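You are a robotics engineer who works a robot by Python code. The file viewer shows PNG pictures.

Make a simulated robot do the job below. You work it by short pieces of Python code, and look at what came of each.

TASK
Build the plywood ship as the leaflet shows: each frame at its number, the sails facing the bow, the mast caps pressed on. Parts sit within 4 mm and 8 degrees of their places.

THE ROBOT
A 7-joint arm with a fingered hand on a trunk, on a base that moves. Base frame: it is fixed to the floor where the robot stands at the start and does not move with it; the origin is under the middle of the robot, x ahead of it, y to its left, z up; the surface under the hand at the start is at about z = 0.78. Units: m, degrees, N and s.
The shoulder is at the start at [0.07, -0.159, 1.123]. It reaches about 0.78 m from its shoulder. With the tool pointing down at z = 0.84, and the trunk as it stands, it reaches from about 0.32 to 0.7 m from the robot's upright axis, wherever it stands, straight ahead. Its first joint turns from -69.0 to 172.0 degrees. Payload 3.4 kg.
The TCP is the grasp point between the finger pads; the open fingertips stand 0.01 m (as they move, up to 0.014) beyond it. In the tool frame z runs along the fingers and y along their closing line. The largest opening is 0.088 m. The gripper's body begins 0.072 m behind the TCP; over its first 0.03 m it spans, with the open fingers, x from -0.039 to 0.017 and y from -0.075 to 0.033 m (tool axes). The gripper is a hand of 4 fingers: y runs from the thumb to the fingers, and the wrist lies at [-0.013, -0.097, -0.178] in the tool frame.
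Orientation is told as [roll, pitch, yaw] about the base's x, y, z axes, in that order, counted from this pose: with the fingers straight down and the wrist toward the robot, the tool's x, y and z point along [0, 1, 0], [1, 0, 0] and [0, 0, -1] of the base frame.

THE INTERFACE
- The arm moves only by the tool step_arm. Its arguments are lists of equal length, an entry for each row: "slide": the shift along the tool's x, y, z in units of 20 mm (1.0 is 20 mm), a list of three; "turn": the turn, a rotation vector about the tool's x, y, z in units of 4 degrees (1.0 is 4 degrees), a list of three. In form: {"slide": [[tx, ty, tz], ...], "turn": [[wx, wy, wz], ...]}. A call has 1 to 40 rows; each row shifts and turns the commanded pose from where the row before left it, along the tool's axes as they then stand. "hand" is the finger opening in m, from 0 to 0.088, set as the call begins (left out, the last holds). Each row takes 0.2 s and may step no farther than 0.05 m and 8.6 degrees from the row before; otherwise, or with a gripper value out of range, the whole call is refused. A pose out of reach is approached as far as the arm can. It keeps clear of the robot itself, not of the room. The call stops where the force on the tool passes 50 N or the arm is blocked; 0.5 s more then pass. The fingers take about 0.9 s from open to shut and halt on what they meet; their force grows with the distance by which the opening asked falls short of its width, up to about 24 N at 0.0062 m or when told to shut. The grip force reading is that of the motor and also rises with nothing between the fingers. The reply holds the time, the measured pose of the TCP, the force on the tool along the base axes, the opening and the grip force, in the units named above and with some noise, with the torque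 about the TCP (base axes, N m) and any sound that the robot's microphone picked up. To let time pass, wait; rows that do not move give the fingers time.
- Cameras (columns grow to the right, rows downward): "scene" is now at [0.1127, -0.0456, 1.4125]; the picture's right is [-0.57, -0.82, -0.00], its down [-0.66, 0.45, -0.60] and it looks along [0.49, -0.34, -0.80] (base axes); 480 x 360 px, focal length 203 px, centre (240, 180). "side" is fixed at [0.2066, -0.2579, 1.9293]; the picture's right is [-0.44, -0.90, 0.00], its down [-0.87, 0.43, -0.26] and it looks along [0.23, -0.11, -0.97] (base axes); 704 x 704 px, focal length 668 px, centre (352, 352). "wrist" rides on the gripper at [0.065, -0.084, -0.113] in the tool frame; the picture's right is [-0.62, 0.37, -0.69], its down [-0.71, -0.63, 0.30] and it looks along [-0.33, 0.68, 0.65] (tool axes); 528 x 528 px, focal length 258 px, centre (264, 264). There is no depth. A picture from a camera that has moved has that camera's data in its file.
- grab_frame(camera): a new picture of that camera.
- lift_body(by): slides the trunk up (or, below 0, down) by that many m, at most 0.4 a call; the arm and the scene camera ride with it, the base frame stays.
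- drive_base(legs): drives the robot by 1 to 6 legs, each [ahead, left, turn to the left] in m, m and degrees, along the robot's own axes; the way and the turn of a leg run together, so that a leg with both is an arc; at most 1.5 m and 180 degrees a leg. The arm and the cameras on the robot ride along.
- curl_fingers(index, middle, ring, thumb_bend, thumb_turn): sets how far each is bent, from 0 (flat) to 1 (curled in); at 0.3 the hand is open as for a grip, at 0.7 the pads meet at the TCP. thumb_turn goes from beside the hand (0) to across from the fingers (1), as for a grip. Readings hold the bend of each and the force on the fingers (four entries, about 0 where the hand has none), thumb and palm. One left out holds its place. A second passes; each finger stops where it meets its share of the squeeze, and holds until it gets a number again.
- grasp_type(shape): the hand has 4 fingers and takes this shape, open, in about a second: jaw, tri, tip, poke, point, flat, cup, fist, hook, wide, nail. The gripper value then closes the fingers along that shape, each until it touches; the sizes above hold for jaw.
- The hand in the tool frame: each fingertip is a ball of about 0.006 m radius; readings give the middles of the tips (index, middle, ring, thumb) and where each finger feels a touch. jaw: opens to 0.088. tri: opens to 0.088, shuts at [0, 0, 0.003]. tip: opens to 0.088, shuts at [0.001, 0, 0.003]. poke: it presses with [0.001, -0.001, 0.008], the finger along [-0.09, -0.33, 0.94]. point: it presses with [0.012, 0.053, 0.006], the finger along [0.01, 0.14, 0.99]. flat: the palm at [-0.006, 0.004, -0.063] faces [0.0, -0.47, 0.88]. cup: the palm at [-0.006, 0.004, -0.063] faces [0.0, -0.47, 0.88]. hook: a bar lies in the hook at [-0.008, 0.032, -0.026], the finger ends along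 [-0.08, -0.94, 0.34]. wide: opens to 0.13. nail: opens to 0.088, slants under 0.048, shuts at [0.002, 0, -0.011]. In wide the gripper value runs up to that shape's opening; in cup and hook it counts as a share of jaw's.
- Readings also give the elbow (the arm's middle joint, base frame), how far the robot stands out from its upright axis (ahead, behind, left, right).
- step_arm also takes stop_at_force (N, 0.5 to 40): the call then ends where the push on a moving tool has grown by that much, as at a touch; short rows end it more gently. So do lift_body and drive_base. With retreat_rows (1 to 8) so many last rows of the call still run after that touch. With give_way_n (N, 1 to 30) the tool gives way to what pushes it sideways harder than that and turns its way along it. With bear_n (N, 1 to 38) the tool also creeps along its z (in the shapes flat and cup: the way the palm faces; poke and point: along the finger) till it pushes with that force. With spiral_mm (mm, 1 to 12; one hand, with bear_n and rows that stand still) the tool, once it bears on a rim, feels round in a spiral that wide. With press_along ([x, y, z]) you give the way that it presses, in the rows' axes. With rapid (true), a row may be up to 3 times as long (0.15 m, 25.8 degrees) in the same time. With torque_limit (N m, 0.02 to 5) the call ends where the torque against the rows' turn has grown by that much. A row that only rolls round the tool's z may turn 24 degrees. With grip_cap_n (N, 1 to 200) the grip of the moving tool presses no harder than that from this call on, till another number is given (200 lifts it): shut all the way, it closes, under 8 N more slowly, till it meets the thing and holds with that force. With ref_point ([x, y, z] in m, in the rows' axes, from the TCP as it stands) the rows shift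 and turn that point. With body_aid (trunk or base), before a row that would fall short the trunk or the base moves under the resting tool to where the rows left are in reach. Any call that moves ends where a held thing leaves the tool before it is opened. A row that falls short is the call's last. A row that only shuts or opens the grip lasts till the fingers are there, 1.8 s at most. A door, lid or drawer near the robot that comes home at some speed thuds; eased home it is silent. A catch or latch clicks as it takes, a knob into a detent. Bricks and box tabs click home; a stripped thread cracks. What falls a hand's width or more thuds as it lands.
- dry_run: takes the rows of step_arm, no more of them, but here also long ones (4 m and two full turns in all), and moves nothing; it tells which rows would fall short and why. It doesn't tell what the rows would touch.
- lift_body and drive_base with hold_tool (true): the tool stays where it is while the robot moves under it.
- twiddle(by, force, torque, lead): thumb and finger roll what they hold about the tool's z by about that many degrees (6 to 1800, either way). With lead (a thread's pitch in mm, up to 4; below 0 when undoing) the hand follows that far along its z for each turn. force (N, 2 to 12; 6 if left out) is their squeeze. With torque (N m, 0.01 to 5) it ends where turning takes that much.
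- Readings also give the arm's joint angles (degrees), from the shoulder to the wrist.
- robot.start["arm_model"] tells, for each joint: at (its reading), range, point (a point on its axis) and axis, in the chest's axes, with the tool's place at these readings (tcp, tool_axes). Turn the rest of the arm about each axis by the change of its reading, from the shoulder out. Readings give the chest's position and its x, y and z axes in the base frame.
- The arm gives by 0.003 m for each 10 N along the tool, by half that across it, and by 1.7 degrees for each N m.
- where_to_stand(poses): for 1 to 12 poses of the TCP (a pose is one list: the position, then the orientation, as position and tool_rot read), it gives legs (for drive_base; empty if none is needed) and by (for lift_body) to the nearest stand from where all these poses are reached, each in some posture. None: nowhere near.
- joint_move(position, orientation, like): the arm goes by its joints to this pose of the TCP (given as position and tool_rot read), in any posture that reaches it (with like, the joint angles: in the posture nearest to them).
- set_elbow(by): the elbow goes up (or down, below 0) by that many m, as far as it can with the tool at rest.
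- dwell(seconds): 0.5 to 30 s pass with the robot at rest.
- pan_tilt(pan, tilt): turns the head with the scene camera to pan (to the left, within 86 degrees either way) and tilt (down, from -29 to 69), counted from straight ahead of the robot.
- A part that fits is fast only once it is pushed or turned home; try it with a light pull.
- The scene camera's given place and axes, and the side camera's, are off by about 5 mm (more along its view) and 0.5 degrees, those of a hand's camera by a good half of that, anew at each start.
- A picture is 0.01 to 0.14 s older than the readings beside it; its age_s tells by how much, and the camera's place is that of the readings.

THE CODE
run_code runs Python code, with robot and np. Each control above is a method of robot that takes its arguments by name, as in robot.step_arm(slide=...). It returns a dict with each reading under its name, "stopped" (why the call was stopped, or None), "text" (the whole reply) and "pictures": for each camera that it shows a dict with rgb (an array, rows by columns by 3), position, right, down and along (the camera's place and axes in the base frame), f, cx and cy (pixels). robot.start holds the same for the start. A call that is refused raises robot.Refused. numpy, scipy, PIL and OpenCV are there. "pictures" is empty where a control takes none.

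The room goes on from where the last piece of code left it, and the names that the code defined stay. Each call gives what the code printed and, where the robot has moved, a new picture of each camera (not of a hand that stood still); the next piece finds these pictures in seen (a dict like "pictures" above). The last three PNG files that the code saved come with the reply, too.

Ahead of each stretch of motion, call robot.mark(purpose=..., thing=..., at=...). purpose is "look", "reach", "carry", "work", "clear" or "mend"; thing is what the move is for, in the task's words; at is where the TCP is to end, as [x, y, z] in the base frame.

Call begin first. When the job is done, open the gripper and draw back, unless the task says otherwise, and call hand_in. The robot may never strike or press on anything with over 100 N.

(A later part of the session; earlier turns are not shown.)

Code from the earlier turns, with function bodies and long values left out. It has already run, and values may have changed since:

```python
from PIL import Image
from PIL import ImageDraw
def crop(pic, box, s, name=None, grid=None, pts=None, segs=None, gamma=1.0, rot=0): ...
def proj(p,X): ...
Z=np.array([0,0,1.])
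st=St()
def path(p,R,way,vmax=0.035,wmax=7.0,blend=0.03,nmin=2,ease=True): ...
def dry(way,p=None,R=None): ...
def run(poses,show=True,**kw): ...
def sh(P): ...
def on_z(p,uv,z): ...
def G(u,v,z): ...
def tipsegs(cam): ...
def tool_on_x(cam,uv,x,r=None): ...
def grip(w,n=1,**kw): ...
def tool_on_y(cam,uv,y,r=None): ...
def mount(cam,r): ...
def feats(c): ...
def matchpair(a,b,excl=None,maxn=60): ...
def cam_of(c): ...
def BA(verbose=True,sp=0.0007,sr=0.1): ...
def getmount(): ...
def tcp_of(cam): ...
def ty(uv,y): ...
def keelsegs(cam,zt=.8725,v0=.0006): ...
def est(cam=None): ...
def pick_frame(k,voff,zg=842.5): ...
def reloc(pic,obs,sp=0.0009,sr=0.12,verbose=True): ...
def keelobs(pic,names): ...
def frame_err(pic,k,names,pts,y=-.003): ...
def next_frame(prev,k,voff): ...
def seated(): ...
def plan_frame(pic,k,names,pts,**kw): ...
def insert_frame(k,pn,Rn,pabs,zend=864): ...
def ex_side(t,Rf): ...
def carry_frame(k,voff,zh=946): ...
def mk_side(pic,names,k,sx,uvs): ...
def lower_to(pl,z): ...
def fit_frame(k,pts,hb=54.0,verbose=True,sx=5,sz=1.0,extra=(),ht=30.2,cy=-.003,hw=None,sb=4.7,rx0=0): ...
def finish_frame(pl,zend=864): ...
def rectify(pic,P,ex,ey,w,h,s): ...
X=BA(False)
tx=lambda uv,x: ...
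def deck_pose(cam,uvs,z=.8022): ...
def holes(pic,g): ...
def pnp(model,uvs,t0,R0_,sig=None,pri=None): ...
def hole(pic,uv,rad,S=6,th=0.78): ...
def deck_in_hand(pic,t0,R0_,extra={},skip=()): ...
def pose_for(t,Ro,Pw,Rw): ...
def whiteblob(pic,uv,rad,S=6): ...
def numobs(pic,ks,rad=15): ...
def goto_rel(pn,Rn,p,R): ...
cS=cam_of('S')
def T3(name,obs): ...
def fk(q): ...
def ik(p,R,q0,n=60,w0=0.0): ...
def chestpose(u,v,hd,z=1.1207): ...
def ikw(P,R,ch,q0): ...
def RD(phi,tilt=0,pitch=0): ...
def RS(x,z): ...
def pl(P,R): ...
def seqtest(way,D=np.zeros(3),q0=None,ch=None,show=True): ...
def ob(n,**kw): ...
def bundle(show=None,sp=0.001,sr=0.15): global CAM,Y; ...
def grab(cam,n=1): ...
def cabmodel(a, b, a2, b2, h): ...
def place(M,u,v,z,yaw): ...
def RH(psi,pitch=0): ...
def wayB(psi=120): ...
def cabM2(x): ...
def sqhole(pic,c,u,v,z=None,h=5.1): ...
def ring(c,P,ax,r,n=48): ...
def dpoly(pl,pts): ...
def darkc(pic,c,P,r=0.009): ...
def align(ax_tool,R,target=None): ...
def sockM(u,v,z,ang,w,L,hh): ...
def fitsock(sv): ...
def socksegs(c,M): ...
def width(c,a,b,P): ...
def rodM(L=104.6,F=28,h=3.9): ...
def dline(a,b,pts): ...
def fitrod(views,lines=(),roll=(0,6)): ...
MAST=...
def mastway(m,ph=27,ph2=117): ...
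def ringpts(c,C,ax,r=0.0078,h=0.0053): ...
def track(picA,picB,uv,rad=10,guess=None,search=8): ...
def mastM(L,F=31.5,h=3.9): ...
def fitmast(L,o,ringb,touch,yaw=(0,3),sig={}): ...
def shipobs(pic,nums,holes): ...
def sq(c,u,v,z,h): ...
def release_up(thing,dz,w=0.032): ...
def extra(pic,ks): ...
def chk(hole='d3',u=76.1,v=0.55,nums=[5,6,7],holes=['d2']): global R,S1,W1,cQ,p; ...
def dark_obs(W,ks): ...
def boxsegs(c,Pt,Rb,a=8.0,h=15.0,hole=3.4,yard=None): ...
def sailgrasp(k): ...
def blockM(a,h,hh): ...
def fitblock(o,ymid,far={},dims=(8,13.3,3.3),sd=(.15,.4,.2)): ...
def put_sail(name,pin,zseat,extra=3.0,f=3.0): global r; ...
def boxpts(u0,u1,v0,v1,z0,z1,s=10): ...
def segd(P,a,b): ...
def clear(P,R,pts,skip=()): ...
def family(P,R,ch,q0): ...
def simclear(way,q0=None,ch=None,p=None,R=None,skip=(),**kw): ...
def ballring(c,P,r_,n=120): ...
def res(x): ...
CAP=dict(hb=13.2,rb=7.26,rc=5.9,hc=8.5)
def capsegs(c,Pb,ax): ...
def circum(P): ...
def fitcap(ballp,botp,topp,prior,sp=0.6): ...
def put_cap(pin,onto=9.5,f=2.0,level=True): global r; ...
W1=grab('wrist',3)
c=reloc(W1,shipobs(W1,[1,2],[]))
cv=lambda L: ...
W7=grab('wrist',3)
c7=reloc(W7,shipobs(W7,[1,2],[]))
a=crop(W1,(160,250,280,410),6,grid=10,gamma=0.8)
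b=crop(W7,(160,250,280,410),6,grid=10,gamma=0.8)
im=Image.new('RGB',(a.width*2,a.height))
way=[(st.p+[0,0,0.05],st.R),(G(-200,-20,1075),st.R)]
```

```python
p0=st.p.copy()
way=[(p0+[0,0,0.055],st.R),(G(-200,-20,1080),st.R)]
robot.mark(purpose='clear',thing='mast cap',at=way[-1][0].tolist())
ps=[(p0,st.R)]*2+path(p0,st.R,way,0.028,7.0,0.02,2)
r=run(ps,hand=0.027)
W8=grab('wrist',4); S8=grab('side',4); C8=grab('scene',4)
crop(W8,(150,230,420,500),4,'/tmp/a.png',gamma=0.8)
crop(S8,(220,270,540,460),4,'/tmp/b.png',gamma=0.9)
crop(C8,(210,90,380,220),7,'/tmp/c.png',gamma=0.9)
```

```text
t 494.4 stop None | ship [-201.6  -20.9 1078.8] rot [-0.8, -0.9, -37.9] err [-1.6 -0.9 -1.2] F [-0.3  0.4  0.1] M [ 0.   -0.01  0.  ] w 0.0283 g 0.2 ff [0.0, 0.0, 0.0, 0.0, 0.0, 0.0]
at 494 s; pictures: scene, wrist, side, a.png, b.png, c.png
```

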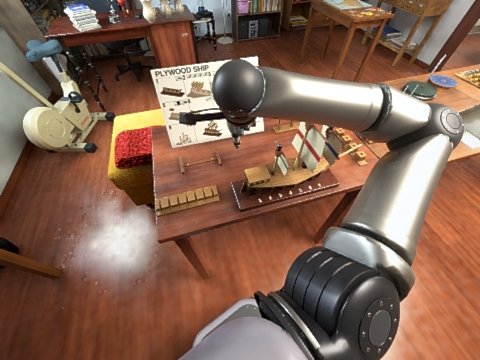

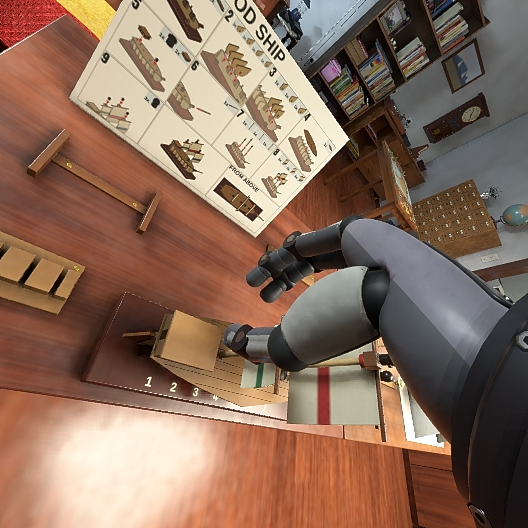

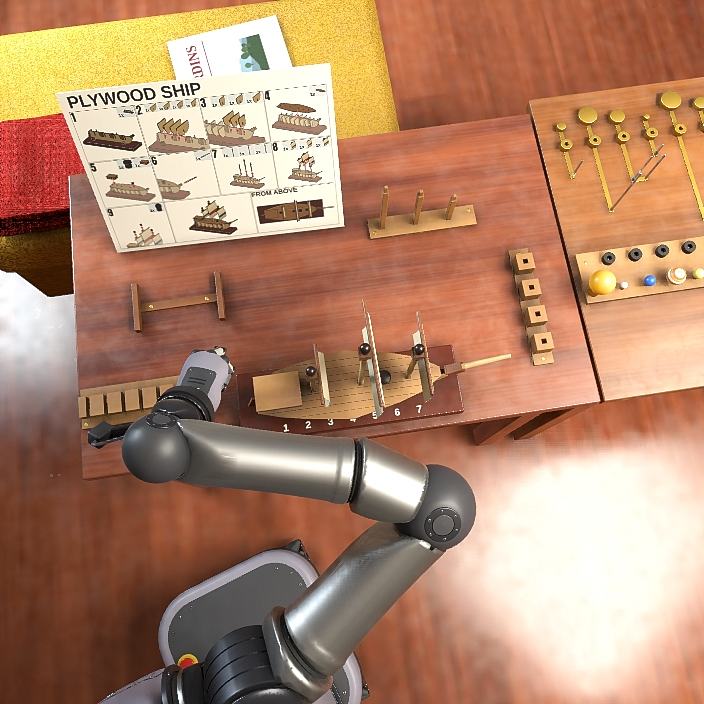

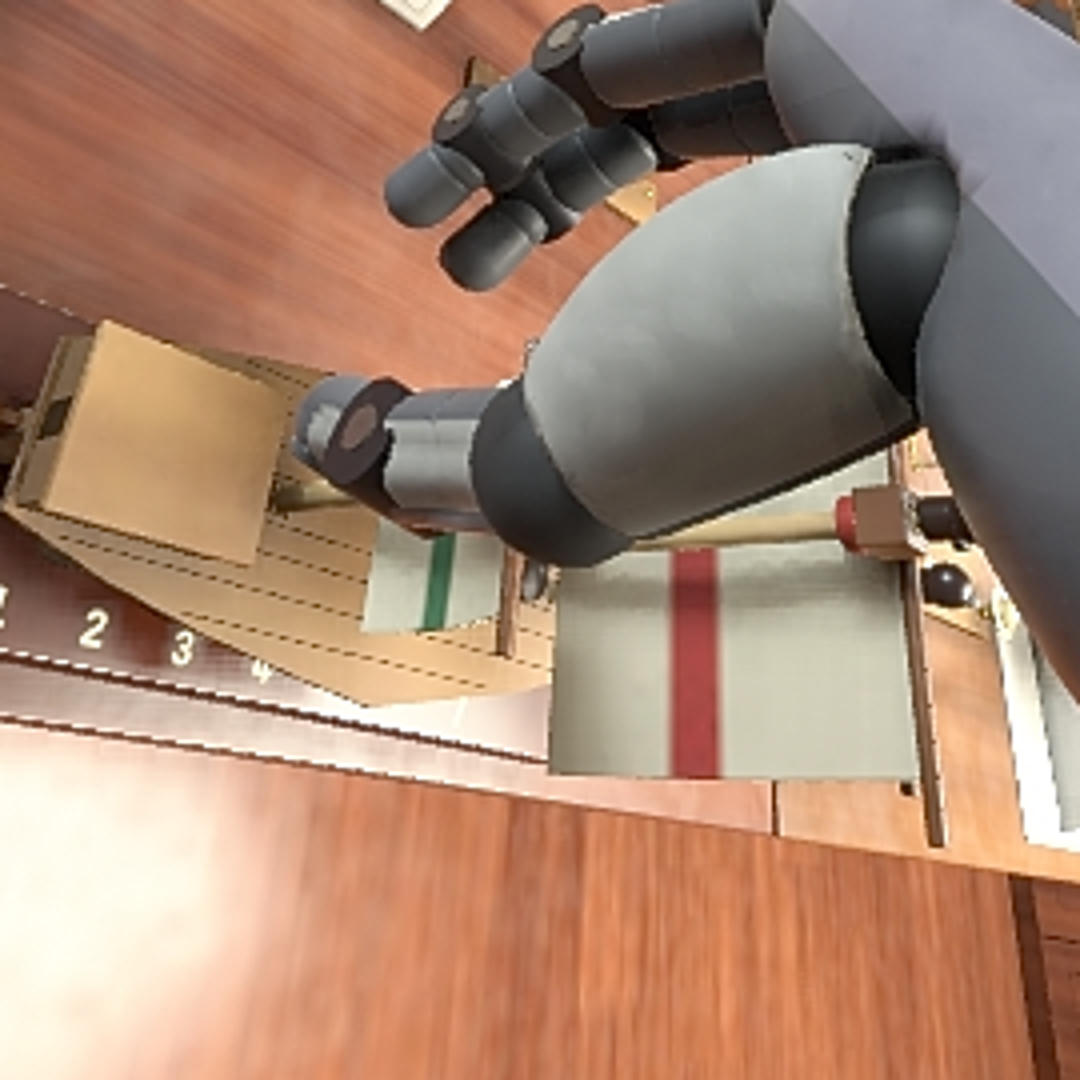

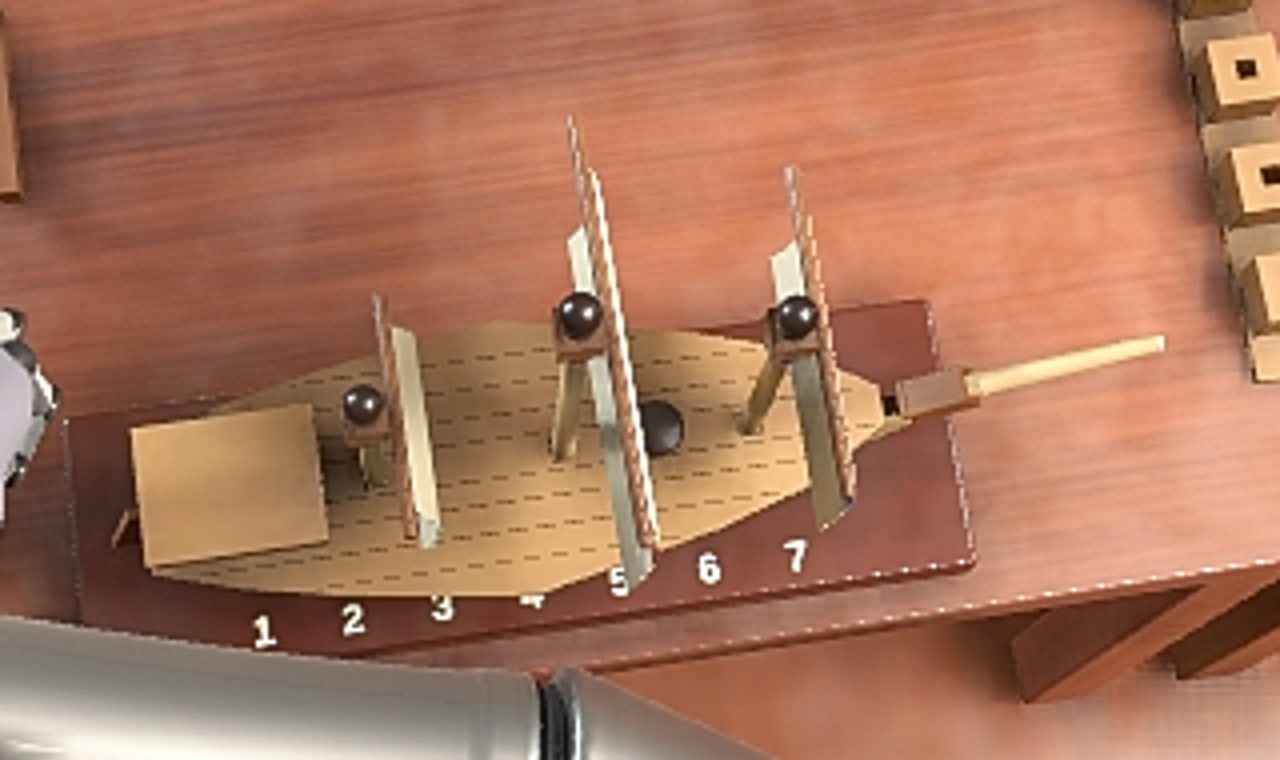

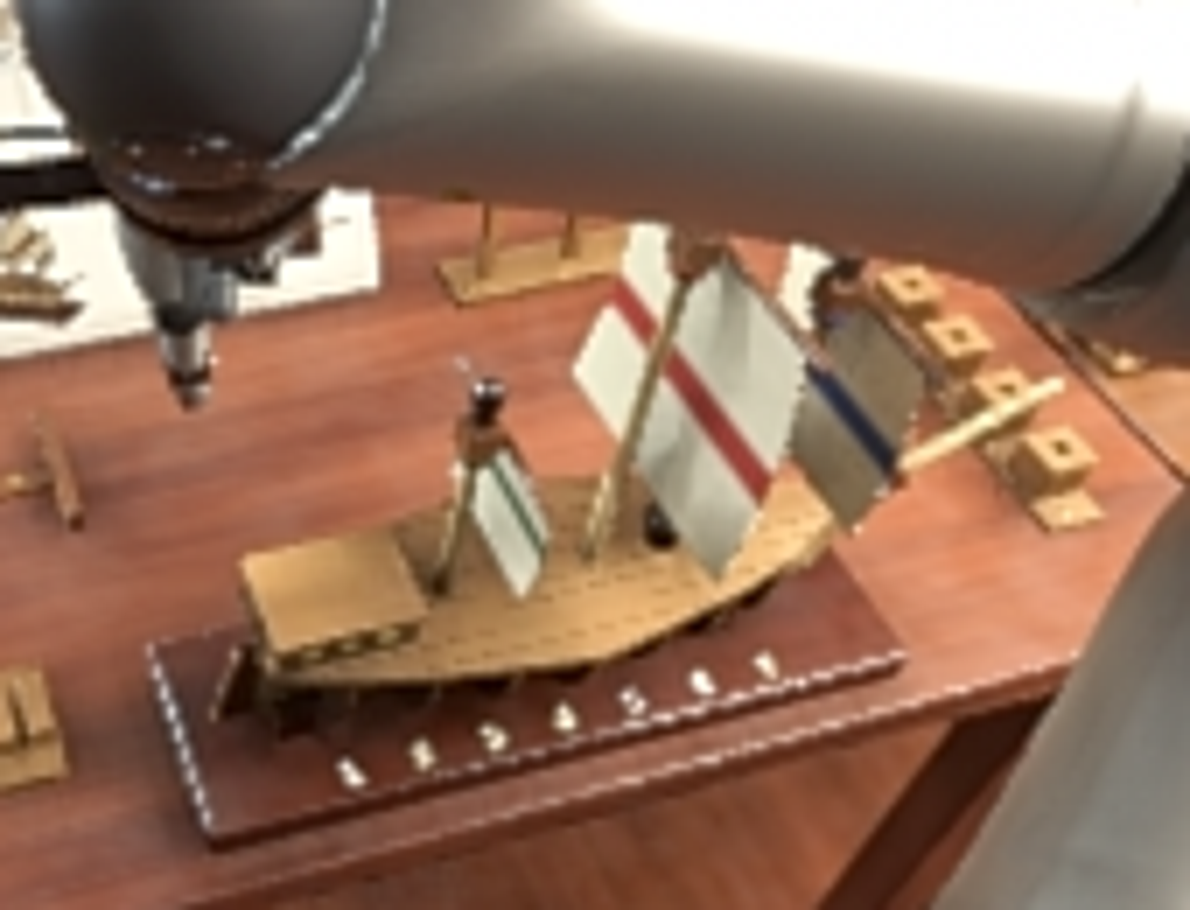

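```python
cb=lambda x,y:(220+x/4,270+y/4)
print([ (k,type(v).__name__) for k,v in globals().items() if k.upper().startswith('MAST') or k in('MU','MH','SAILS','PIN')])
for nm,px,zs in (('green',cb(364,404),(1.002,)),('red',cb(580,315),(1.080,1.082)),('blue',cb(796,316),(1.03,1.04,1.05))):
    print(nm,[(on_z(cS,px,z)*1000).round(1) for z in zs])
for nm,e,z in (('green',[cb(379,296),cb(412,538)],0.981),('red',[cb(571,117),cb(655,548)],1.061),('blue',[cb(789,167),cb(851,497)],1.021)):
    a_,b_=[on_z(cS,q,z)*1000 for q in e]; d=a_-b_
    print(nm,'yard mid',((a_+b_)/2).round(1),'yaw',np.degrees(np.arctan2(-d[0],d[1])).round(1),'len',np.linalg.norm(d).round(1))
s0=np.asarray(robot.start['pictures']['side']['rgb']).astype(np.uint8); s1=np.asarray(S8['rgb']).astype(np.uint8)
im=Image.new('RGB',(1408,500)); im.paste(Image.fromarray(s0[:500]),(0,0)); im.paste(Image.fromarray(s1[:500]),(704,0)); im.save('/tmp/a.png')
crop(W8,(60,0,360,245),4,'/tmp/b.png')
```

```text
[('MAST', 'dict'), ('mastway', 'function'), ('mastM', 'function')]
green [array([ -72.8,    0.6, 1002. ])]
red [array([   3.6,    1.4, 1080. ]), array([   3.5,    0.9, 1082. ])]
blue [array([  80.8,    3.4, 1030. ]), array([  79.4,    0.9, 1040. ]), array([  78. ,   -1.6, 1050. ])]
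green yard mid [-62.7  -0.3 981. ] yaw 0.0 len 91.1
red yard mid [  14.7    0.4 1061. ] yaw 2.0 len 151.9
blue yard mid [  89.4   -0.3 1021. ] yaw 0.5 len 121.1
at 494 s; pictures: a.png, b.png
```

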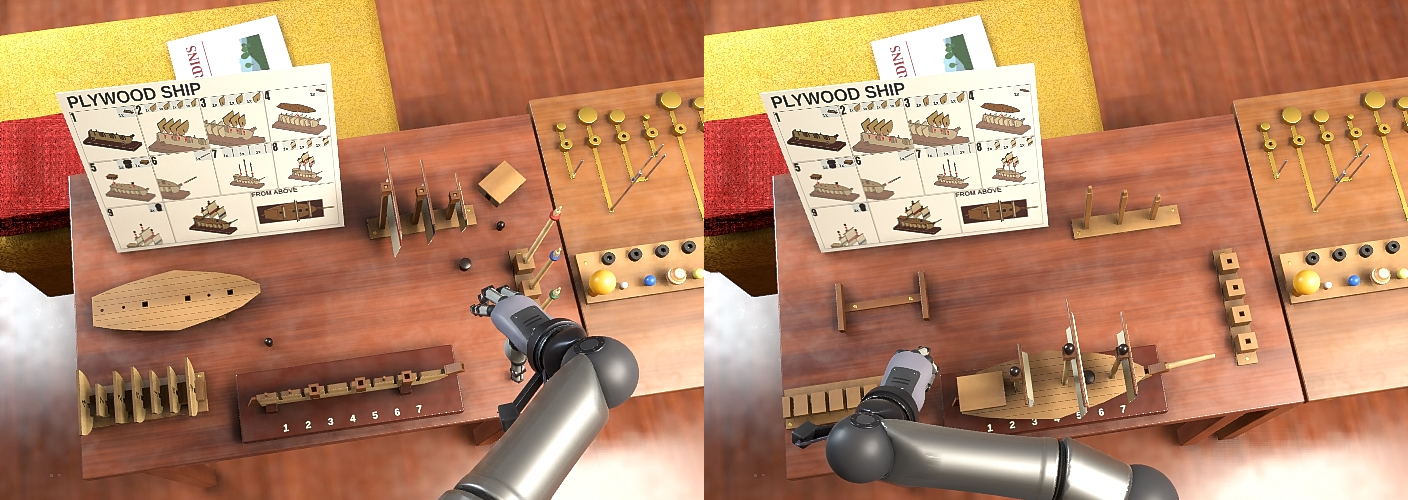

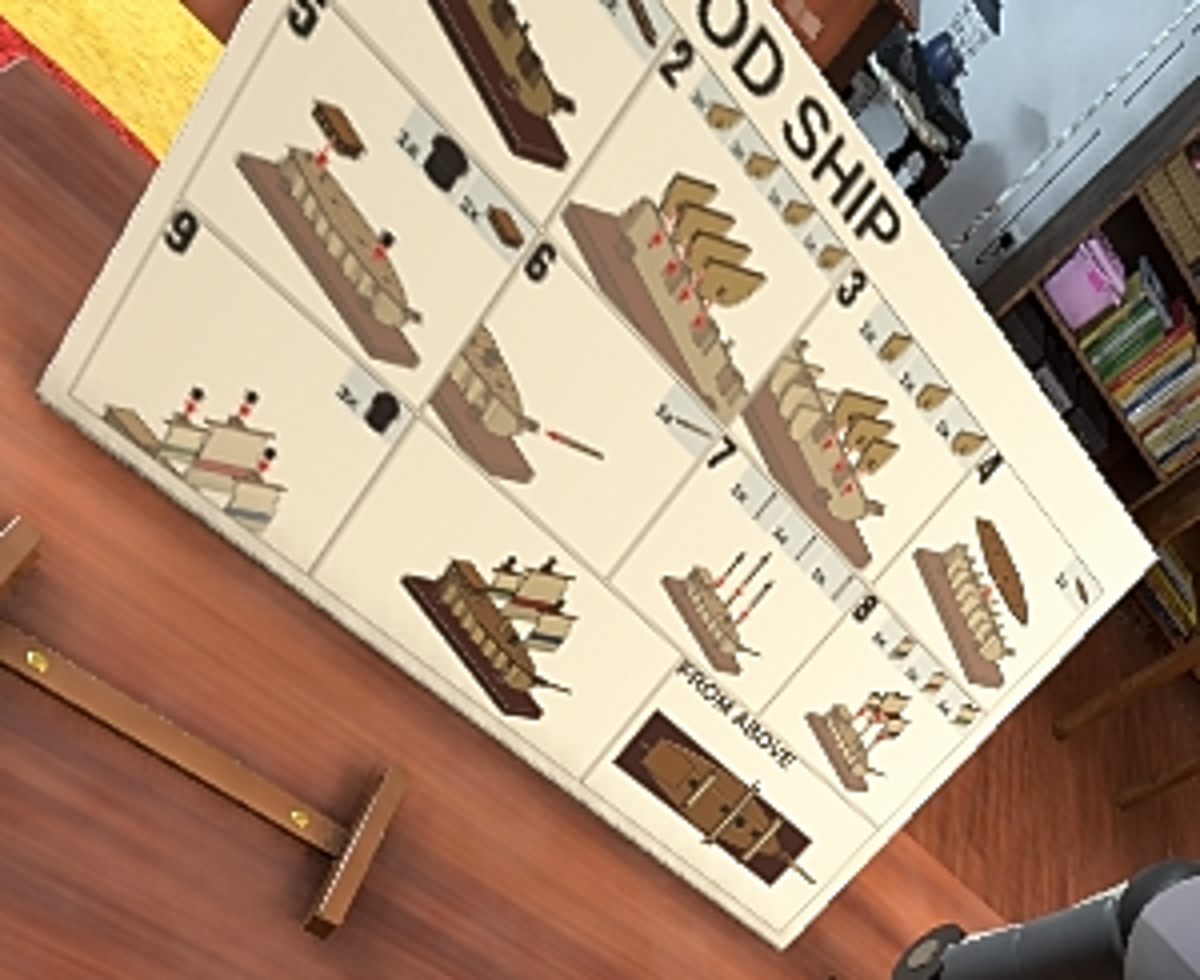

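```python
print(MAST)
print({k:(sh(v)*1000).round(1).tolist() for k,v in X.items() if np.shape(v)==(3,)})
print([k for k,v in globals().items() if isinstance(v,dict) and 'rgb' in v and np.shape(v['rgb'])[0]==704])
c8=reloc(W8,shipobs(W8,[1,2,3],[]))
crop(S8,(295,335,345,415),12,'/tmp/a.png',grid=5,gamma=0.8,segs=[ballring(cS,G(-75.9,0.7,1002.2),CAP['rb']/1000,40)])
crop(W8,(235,340,305,405),14,'/tmp/b.png',grid=5,gamma=0.8)
```

```text
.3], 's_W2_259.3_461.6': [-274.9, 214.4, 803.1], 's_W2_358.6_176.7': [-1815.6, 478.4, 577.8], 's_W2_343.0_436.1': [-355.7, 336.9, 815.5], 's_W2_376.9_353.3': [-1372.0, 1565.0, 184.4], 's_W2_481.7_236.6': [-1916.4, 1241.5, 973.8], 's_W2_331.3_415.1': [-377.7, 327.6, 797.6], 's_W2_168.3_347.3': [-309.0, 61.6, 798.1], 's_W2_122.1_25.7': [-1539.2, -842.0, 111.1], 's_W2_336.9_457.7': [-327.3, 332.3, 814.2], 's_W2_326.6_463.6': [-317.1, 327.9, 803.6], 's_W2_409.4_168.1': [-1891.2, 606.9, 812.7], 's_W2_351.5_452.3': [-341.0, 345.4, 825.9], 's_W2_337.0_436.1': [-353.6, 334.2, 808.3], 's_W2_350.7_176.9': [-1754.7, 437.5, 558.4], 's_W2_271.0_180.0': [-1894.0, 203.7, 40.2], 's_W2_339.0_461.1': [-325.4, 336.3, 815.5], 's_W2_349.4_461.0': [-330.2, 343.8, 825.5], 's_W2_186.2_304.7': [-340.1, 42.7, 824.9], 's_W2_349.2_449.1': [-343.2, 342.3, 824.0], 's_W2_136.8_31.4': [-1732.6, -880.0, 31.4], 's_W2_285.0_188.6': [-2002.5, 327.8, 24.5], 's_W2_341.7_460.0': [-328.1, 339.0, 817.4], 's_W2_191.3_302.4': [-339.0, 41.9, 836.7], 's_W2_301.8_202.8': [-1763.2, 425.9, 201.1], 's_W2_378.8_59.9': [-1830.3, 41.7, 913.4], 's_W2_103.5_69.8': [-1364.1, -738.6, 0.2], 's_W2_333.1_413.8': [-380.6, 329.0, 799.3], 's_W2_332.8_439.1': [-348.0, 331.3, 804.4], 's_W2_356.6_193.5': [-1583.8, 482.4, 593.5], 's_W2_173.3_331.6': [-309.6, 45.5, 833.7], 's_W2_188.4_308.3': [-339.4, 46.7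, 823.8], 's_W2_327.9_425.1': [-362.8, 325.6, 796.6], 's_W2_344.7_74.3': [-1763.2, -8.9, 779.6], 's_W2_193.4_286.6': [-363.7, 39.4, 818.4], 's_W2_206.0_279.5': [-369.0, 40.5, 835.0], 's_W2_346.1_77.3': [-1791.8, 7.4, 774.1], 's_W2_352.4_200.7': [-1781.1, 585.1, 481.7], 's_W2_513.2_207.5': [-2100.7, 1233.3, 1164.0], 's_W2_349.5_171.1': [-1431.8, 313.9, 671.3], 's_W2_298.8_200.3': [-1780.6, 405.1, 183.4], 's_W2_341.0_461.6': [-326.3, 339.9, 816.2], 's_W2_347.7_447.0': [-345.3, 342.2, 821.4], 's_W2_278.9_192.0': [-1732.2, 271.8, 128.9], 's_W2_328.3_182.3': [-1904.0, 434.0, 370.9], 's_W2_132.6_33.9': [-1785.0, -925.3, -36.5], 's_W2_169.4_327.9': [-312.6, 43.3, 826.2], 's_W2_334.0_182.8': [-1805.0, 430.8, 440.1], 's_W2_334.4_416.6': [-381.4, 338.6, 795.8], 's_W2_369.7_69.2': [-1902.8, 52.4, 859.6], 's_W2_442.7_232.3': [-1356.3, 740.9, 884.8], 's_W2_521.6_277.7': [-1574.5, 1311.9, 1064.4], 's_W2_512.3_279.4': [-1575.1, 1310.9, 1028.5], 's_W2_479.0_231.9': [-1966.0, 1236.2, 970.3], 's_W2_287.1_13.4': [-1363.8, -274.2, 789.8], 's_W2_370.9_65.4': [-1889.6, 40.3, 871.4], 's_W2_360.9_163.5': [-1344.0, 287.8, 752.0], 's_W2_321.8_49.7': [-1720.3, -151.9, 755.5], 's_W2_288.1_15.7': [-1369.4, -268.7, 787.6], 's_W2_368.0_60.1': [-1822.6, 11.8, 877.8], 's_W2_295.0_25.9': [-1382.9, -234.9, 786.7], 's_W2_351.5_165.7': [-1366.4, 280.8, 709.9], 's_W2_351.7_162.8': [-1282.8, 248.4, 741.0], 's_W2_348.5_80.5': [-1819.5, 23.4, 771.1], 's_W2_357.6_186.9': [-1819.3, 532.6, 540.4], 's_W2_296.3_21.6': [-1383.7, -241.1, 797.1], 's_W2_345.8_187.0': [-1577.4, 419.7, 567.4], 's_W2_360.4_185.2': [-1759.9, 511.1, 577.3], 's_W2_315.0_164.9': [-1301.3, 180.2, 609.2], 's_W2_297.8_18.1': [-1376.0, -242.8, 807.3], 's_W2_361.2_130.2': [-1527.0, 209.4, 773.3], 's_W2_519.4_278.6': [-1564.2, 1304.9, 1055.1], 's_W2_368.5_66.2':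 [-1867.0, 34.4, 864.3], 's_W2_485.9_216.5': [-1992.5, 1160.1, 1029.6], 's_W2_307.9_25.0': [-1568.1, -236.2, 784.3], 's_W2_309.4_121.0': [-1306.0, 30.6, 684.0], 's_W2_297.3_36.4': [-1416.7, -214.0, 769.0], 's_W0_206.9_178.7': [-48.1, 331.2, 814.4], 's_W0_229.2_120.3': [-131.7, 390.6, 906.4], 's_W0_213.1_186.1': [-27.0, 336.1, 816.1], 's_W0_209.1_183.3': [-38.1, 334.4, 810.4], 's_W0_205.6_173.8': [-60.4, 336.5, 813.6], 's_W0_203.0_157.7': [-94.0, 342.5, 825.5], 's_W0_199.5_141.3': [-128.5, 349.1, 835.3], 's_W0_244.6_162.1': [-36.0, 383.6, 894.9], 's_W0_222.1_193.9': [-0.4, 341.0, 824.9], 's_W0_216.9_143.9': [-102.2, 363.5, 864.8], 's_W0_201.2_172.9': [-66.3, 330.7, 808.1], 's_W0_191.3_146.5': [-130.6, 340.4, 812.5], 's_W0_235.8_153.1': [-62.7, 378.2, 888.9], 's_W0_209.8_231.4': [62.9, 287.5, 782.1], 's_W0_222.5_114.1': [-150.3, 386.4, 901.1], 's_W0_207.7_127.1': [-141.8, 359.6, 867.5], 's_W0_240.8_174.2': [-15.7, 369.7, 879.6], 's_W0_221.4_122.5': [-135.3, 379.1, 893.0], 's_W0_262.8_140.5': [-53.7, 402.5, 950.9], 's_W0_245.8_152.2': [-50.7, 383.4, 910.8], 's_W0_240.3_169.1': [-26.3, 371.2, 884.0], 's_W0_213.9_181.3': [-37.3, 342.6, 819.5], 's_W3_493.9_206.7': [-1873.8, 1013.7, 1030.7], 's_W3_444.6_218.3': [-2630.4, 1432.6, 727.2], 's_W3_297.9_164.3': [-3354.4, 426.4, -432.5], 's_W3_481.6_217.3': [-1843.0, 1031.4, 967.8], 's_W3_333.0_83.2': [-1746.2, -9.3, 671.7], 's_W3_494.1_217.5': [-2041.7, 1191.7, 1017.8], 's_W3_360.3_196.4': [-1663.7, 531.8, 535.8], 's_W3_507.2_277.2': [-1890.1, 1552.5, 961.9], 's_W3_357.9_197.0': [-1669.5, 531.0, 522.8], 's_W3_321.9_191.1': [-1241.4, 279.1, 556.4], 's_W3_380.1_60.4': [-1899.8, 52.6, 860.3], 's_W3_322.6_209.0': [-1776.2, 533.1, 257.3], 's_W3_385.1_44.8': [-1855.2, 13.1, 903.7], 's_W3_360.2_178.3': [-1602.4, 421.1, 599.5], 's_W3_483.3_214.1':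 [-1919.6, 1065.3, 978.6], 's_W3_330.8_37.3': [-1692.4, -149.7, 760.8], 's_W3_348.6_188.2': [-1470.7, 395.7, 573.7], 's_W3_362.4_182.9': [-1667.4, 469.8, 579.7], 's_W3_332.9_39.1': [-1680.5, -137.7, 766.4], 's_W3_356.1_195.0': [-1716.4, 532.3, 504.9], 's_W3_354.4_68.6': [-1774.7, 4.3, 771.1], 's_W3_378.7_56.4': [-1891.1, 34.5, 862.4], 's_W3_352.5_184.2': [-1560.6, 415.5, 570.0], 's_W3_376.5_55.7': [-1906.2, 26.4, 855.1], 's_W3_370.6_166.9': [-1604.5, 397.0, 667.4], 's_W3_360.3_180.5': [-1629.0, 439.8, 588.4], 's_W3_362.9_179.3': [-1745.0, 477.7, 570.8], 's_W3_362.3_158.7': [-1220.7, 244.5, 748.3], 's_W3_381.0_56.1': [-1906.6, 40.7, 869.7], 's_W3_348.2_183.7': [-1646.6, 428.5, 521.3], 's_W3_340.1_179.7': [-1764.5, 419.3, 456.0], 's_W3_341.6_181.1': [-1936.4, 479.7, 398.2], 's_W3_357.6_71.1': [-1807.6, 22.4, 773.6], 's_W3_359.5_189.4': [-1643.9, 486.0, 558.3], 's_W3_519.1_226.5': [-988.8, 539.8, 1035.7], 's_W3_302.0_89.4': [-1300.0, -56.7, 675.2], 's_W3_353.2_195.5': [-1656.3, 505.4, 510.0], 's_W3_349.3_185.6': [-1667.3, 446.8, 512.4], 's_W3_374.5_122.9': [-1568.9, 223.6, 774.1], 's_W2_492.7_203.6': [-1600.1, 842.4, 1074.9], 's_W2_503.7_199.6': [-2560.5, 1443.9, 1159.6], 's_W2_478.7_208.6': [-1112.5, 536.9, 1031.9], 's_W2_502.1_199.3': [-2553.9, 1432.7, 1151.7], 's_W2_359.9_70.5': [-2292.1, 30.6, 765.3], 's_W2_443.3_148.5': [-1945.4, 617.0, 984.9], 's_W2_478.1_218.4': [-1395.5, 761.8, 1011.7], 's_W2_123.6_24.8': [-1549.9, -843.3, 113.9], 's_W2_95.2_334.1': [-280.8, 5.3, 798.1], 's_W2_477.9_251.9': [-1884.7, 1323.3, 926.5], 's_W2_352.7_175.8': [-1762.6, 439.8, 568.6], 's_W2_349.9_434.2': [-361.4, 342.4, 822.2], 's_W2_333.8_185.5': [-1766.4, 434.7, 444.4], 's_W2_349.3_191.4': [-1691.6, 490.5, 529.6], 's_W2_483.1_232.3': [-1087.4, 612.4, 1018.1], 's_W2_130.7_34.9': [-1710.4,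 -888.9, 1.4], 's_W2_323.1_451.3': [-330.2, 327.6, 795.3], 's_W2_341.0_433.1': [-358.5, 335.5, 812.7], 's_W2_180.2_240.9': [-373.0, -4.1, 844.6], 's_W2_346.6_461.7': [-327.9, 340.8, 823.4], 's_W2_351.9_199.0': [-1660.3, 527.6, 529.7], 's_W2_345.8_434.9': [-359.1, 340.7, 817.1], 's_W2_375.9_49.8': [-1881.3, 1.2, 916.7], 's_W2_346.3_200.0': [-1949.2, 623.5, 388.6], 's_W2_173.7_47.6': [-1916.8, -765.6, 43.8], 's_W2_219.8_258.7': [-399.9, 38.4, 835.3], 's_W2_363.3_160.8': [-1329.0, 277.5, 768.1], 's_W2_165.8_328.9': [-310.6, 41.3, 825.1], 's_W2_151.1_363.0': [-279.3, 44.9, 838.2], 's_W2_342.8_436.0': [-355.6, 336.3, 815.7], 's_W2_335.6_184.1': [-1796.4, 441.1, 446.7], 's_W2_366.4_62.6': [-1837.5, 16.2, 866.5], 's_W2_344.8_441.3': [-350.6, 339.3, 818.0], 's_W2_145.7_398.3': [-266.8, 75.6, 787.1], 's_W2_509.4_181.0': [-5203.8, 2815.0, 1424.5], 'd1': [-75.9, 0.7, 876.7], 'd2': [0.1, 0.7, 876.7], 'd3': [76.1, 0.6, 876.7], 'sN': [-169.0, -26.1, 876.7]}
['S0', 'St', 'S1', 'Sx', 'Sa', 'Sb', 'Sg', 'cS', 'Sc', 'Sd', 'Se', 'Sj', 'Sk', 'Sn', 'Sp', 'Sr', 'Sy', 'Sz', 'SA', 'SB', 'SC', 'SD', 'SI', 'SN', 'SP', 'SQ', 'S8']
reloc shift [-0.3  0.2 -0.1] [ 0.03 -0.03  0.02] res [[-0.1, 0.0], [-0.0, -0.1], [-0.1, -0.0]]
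at 494 s; pictures: a.png, b.png
```

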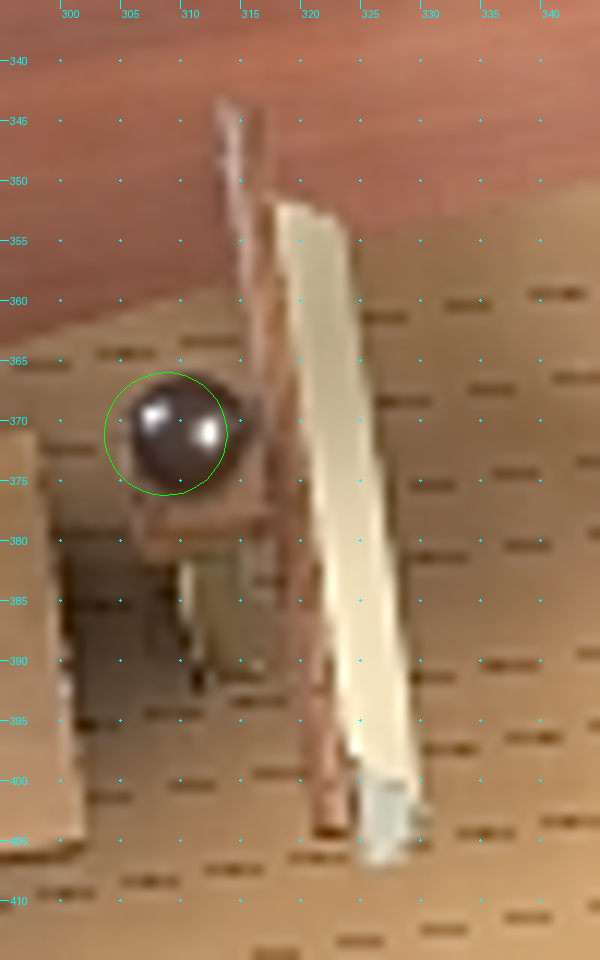

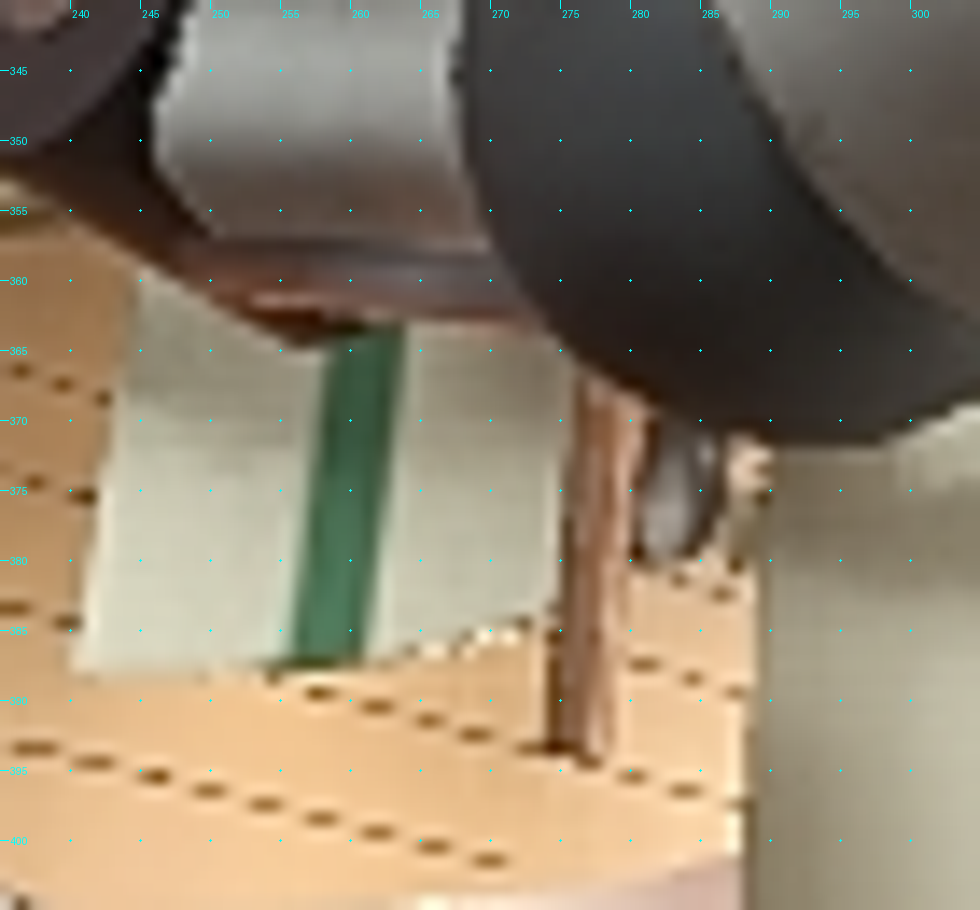

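```python
ims=[]
for nm in ('SI','SN','SP','SQ','S8'):
    i=crop(globals()[nm],(297,335,337,415),8,grid=5,gamma=0.8,segs=[ring(cS,G(-74.8,0.2,998.2),Z,0.002,20),proj(cS,np.array([G(-64.9,45,981),G(-64.9,-45,981)]))]); ImageDraw.Draw(i).text((10,620),nm,fill=(255,255,0)); ims.append(i)
im=Image.new('RGB',(sum(i.width for i in ims),ims[0].height))
for k,i in enumerate(ims): im.paste(i,(k*i.width,0))
im.save('/tmp/a.png')
print('yard end now (wrist)',on_z(c8,(276.3,394.3),0.981)*1000)
print({k:v for k,v in MAST.items()} if len(str(MAST))<800 else list(MAST))
```

```text
yard end now (wrist) [-64.9106 -45.8303 981.    ]
{'green': {'P': (327.4, 90.5), 'col': 913.1, 'u': -75.8, 'v': 0.75, 'C': array([ 0.3885, -0.7101,  0.9142])}, 'blue': {'P': (326.9, 140.4), 'col': 952.3, 'u': 76.1, 'v': 0.55, 'C': array([ 0.4364, -0.7252,  0.9541])}, 'red': {'P': (326.6, 190.6), 'col': 991.3, 'u': 0.1, 'v': 0.7, 'C': array([ 0.4839, -0.7394,  0.9952])}}
at 494 s; pictures: a.png
```

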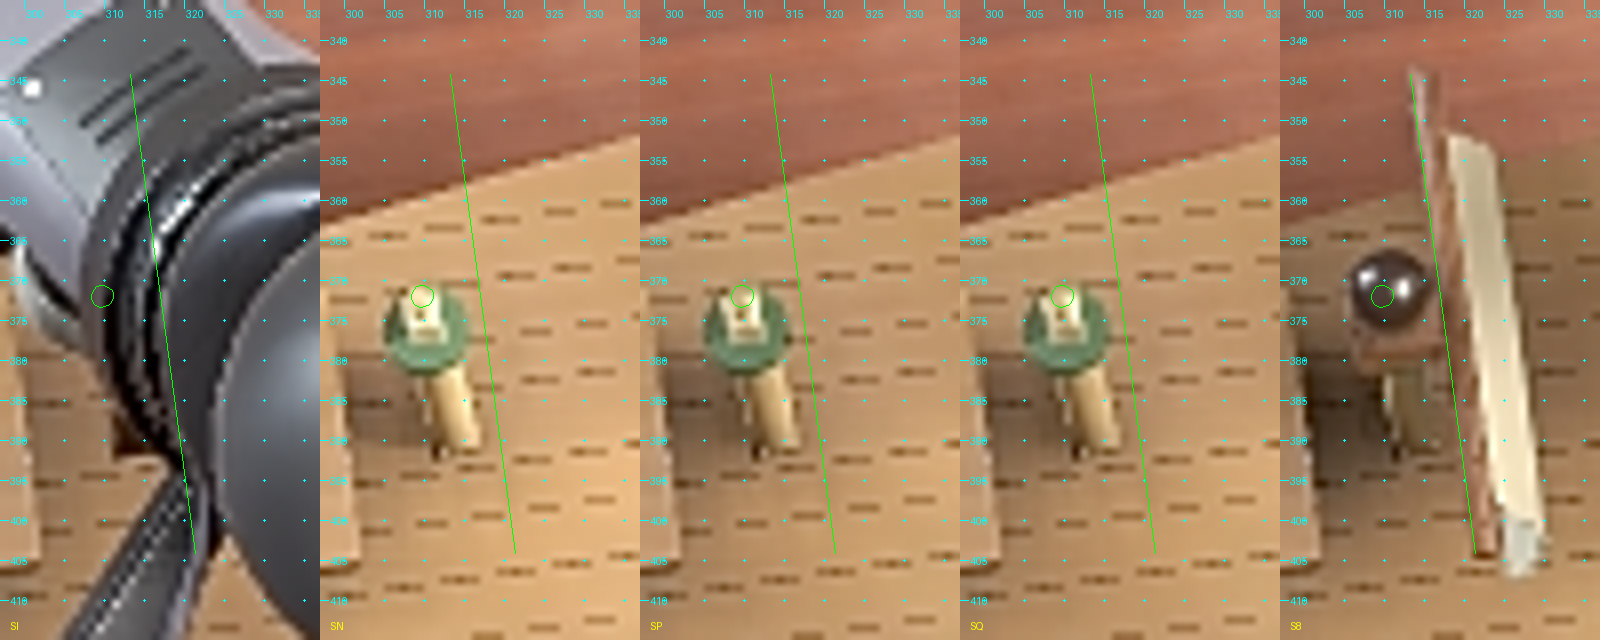

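```python
S9=grab('side',8); W9=grab('wrist',6)
ims=[]
for (u,z,box) in ((-75.9,1002.2,(298,359,322,383)),(0.1,1082.2,(353,337,377,361)),(76.1,1042.2,(407,337,431,361))):
    ims.append(crop(S9,box,20,grid=4,gamma=0.7,segs=[ballring(cS,G(u,0.7,z),CAP['rb']/1000,40)]))
im=Image.new('RGB',(1440,480))
for k,i in enumerate(ims): im.paste(i,(k*480,0))
im.save('/tmp/a.png')
c9=reloc(W9,shipobs(W9,[1,2,3],[]))
crop(W9,(350,340,405,395),18,'/tmp/b.png',grid=5,gamma=0.7,segs=capsegs(c9,G(0.1,0.7,1069.2),Z)+capsegs(c9,G(76.1,0.7,1029.2),Z))
print(CAP)
```

```text
reloc shift [-0.3  0.2 -0.1] [ 0.03 -0.03  0.02] res [[-0.1, 0.0], [-0.0, -0.1], [-0.1, -0.0]]
{'hb': 13.0, 'rb': 7.26, 'rc': 5.94, 'hc': 8.5}
at 494 s; pictures: a.png, b.png
```

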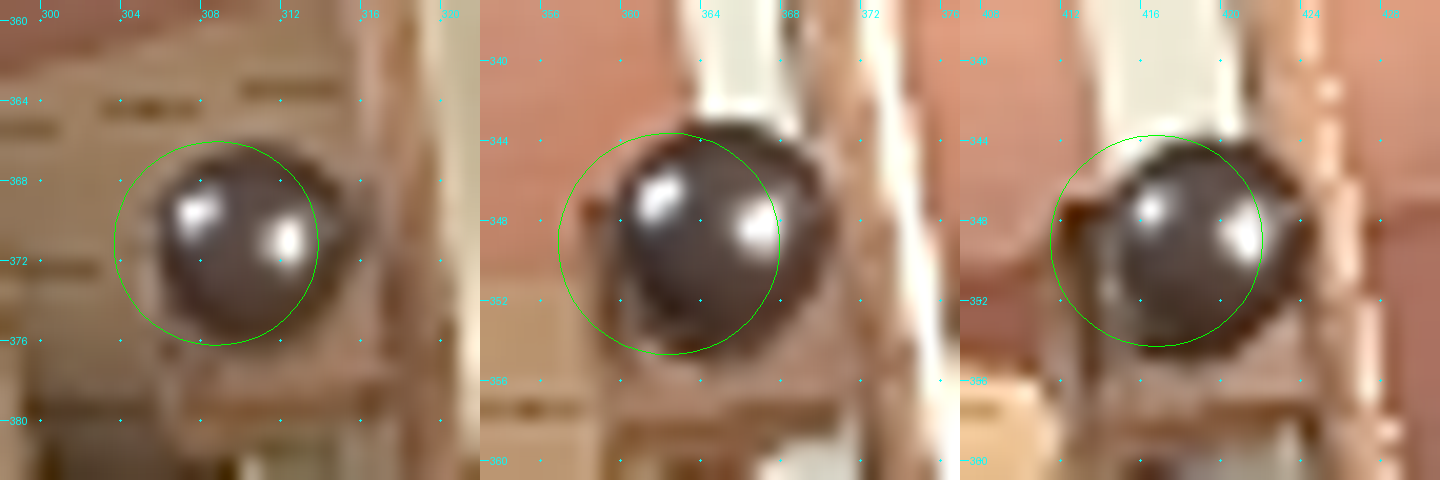

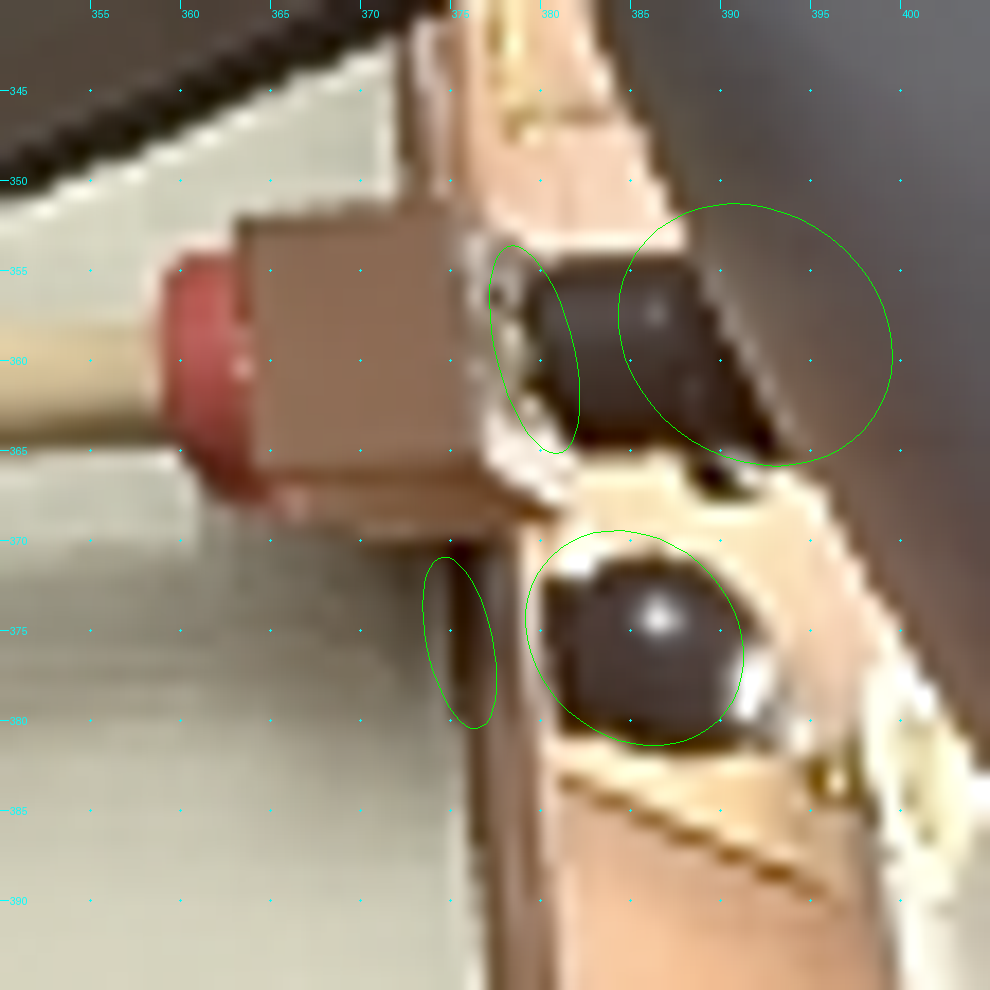

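```python
names=['S0','Sp','Sr','Sy','Sz','SA','SB','SC','SD','SI','SN','SP','SQ']
im=Image.new('RGB',(1500,5*200))
for k,nm in enumerate(names):
    i=crop(globals()[nm],(230,320,480,420),2); ImageDraw.Draw(i).text((5,5),nm,fill=(255,255,0)); im.paste(i,((k%3)*500,(k//3)*200))
im.save('/tmp/a.png')
print([k for k in X if not k.startswith('s_')])
print({k:(sh(X[k])*1000).round(1).tolist() for k in X if not k.startswith('s_') and k[:1] in 'kdm'})
```

```text
['m1', 'm2', 'm3', 'n1', 'n2', 'n3', 'n4', 'n5', 'n6', 'n7', 'dh1', 'dh2', 'ds1', 'ds2', 'dh3', 'ds3', '3N', '3B', '6N', '6B', '1N', '1B', '5N', '5B', '2N', '2B', '7N', '7B', '4N', '4B', 'screw', 'd1', 'd2', 'd3', 'sN']
{'m1': [-75.7, 0.8, 872.7], 'm2': [0.1, 0.7, 872.4], 'm3': [76.1, 0.5, 872.4], 'dh1': [-431.2, 211.4, 801.8], 'dh2': [-393.0, 211.2, 802.4], 'ds1': [-355.0, 211.5, 802.1], 'ds2': [-279.0, 211.8, 802.3], 'dh3': [-241.3, 212.4, 801.8], 'ds3': [-203.0, 212.2, 802.4], 'd1': [-75.9, 0.7, 876.7], 'd2': [0.1, 0.7, 876.7], 'd3': [76.1, 0.6, 876.7]}
at 494 s; pictures: a.png
```

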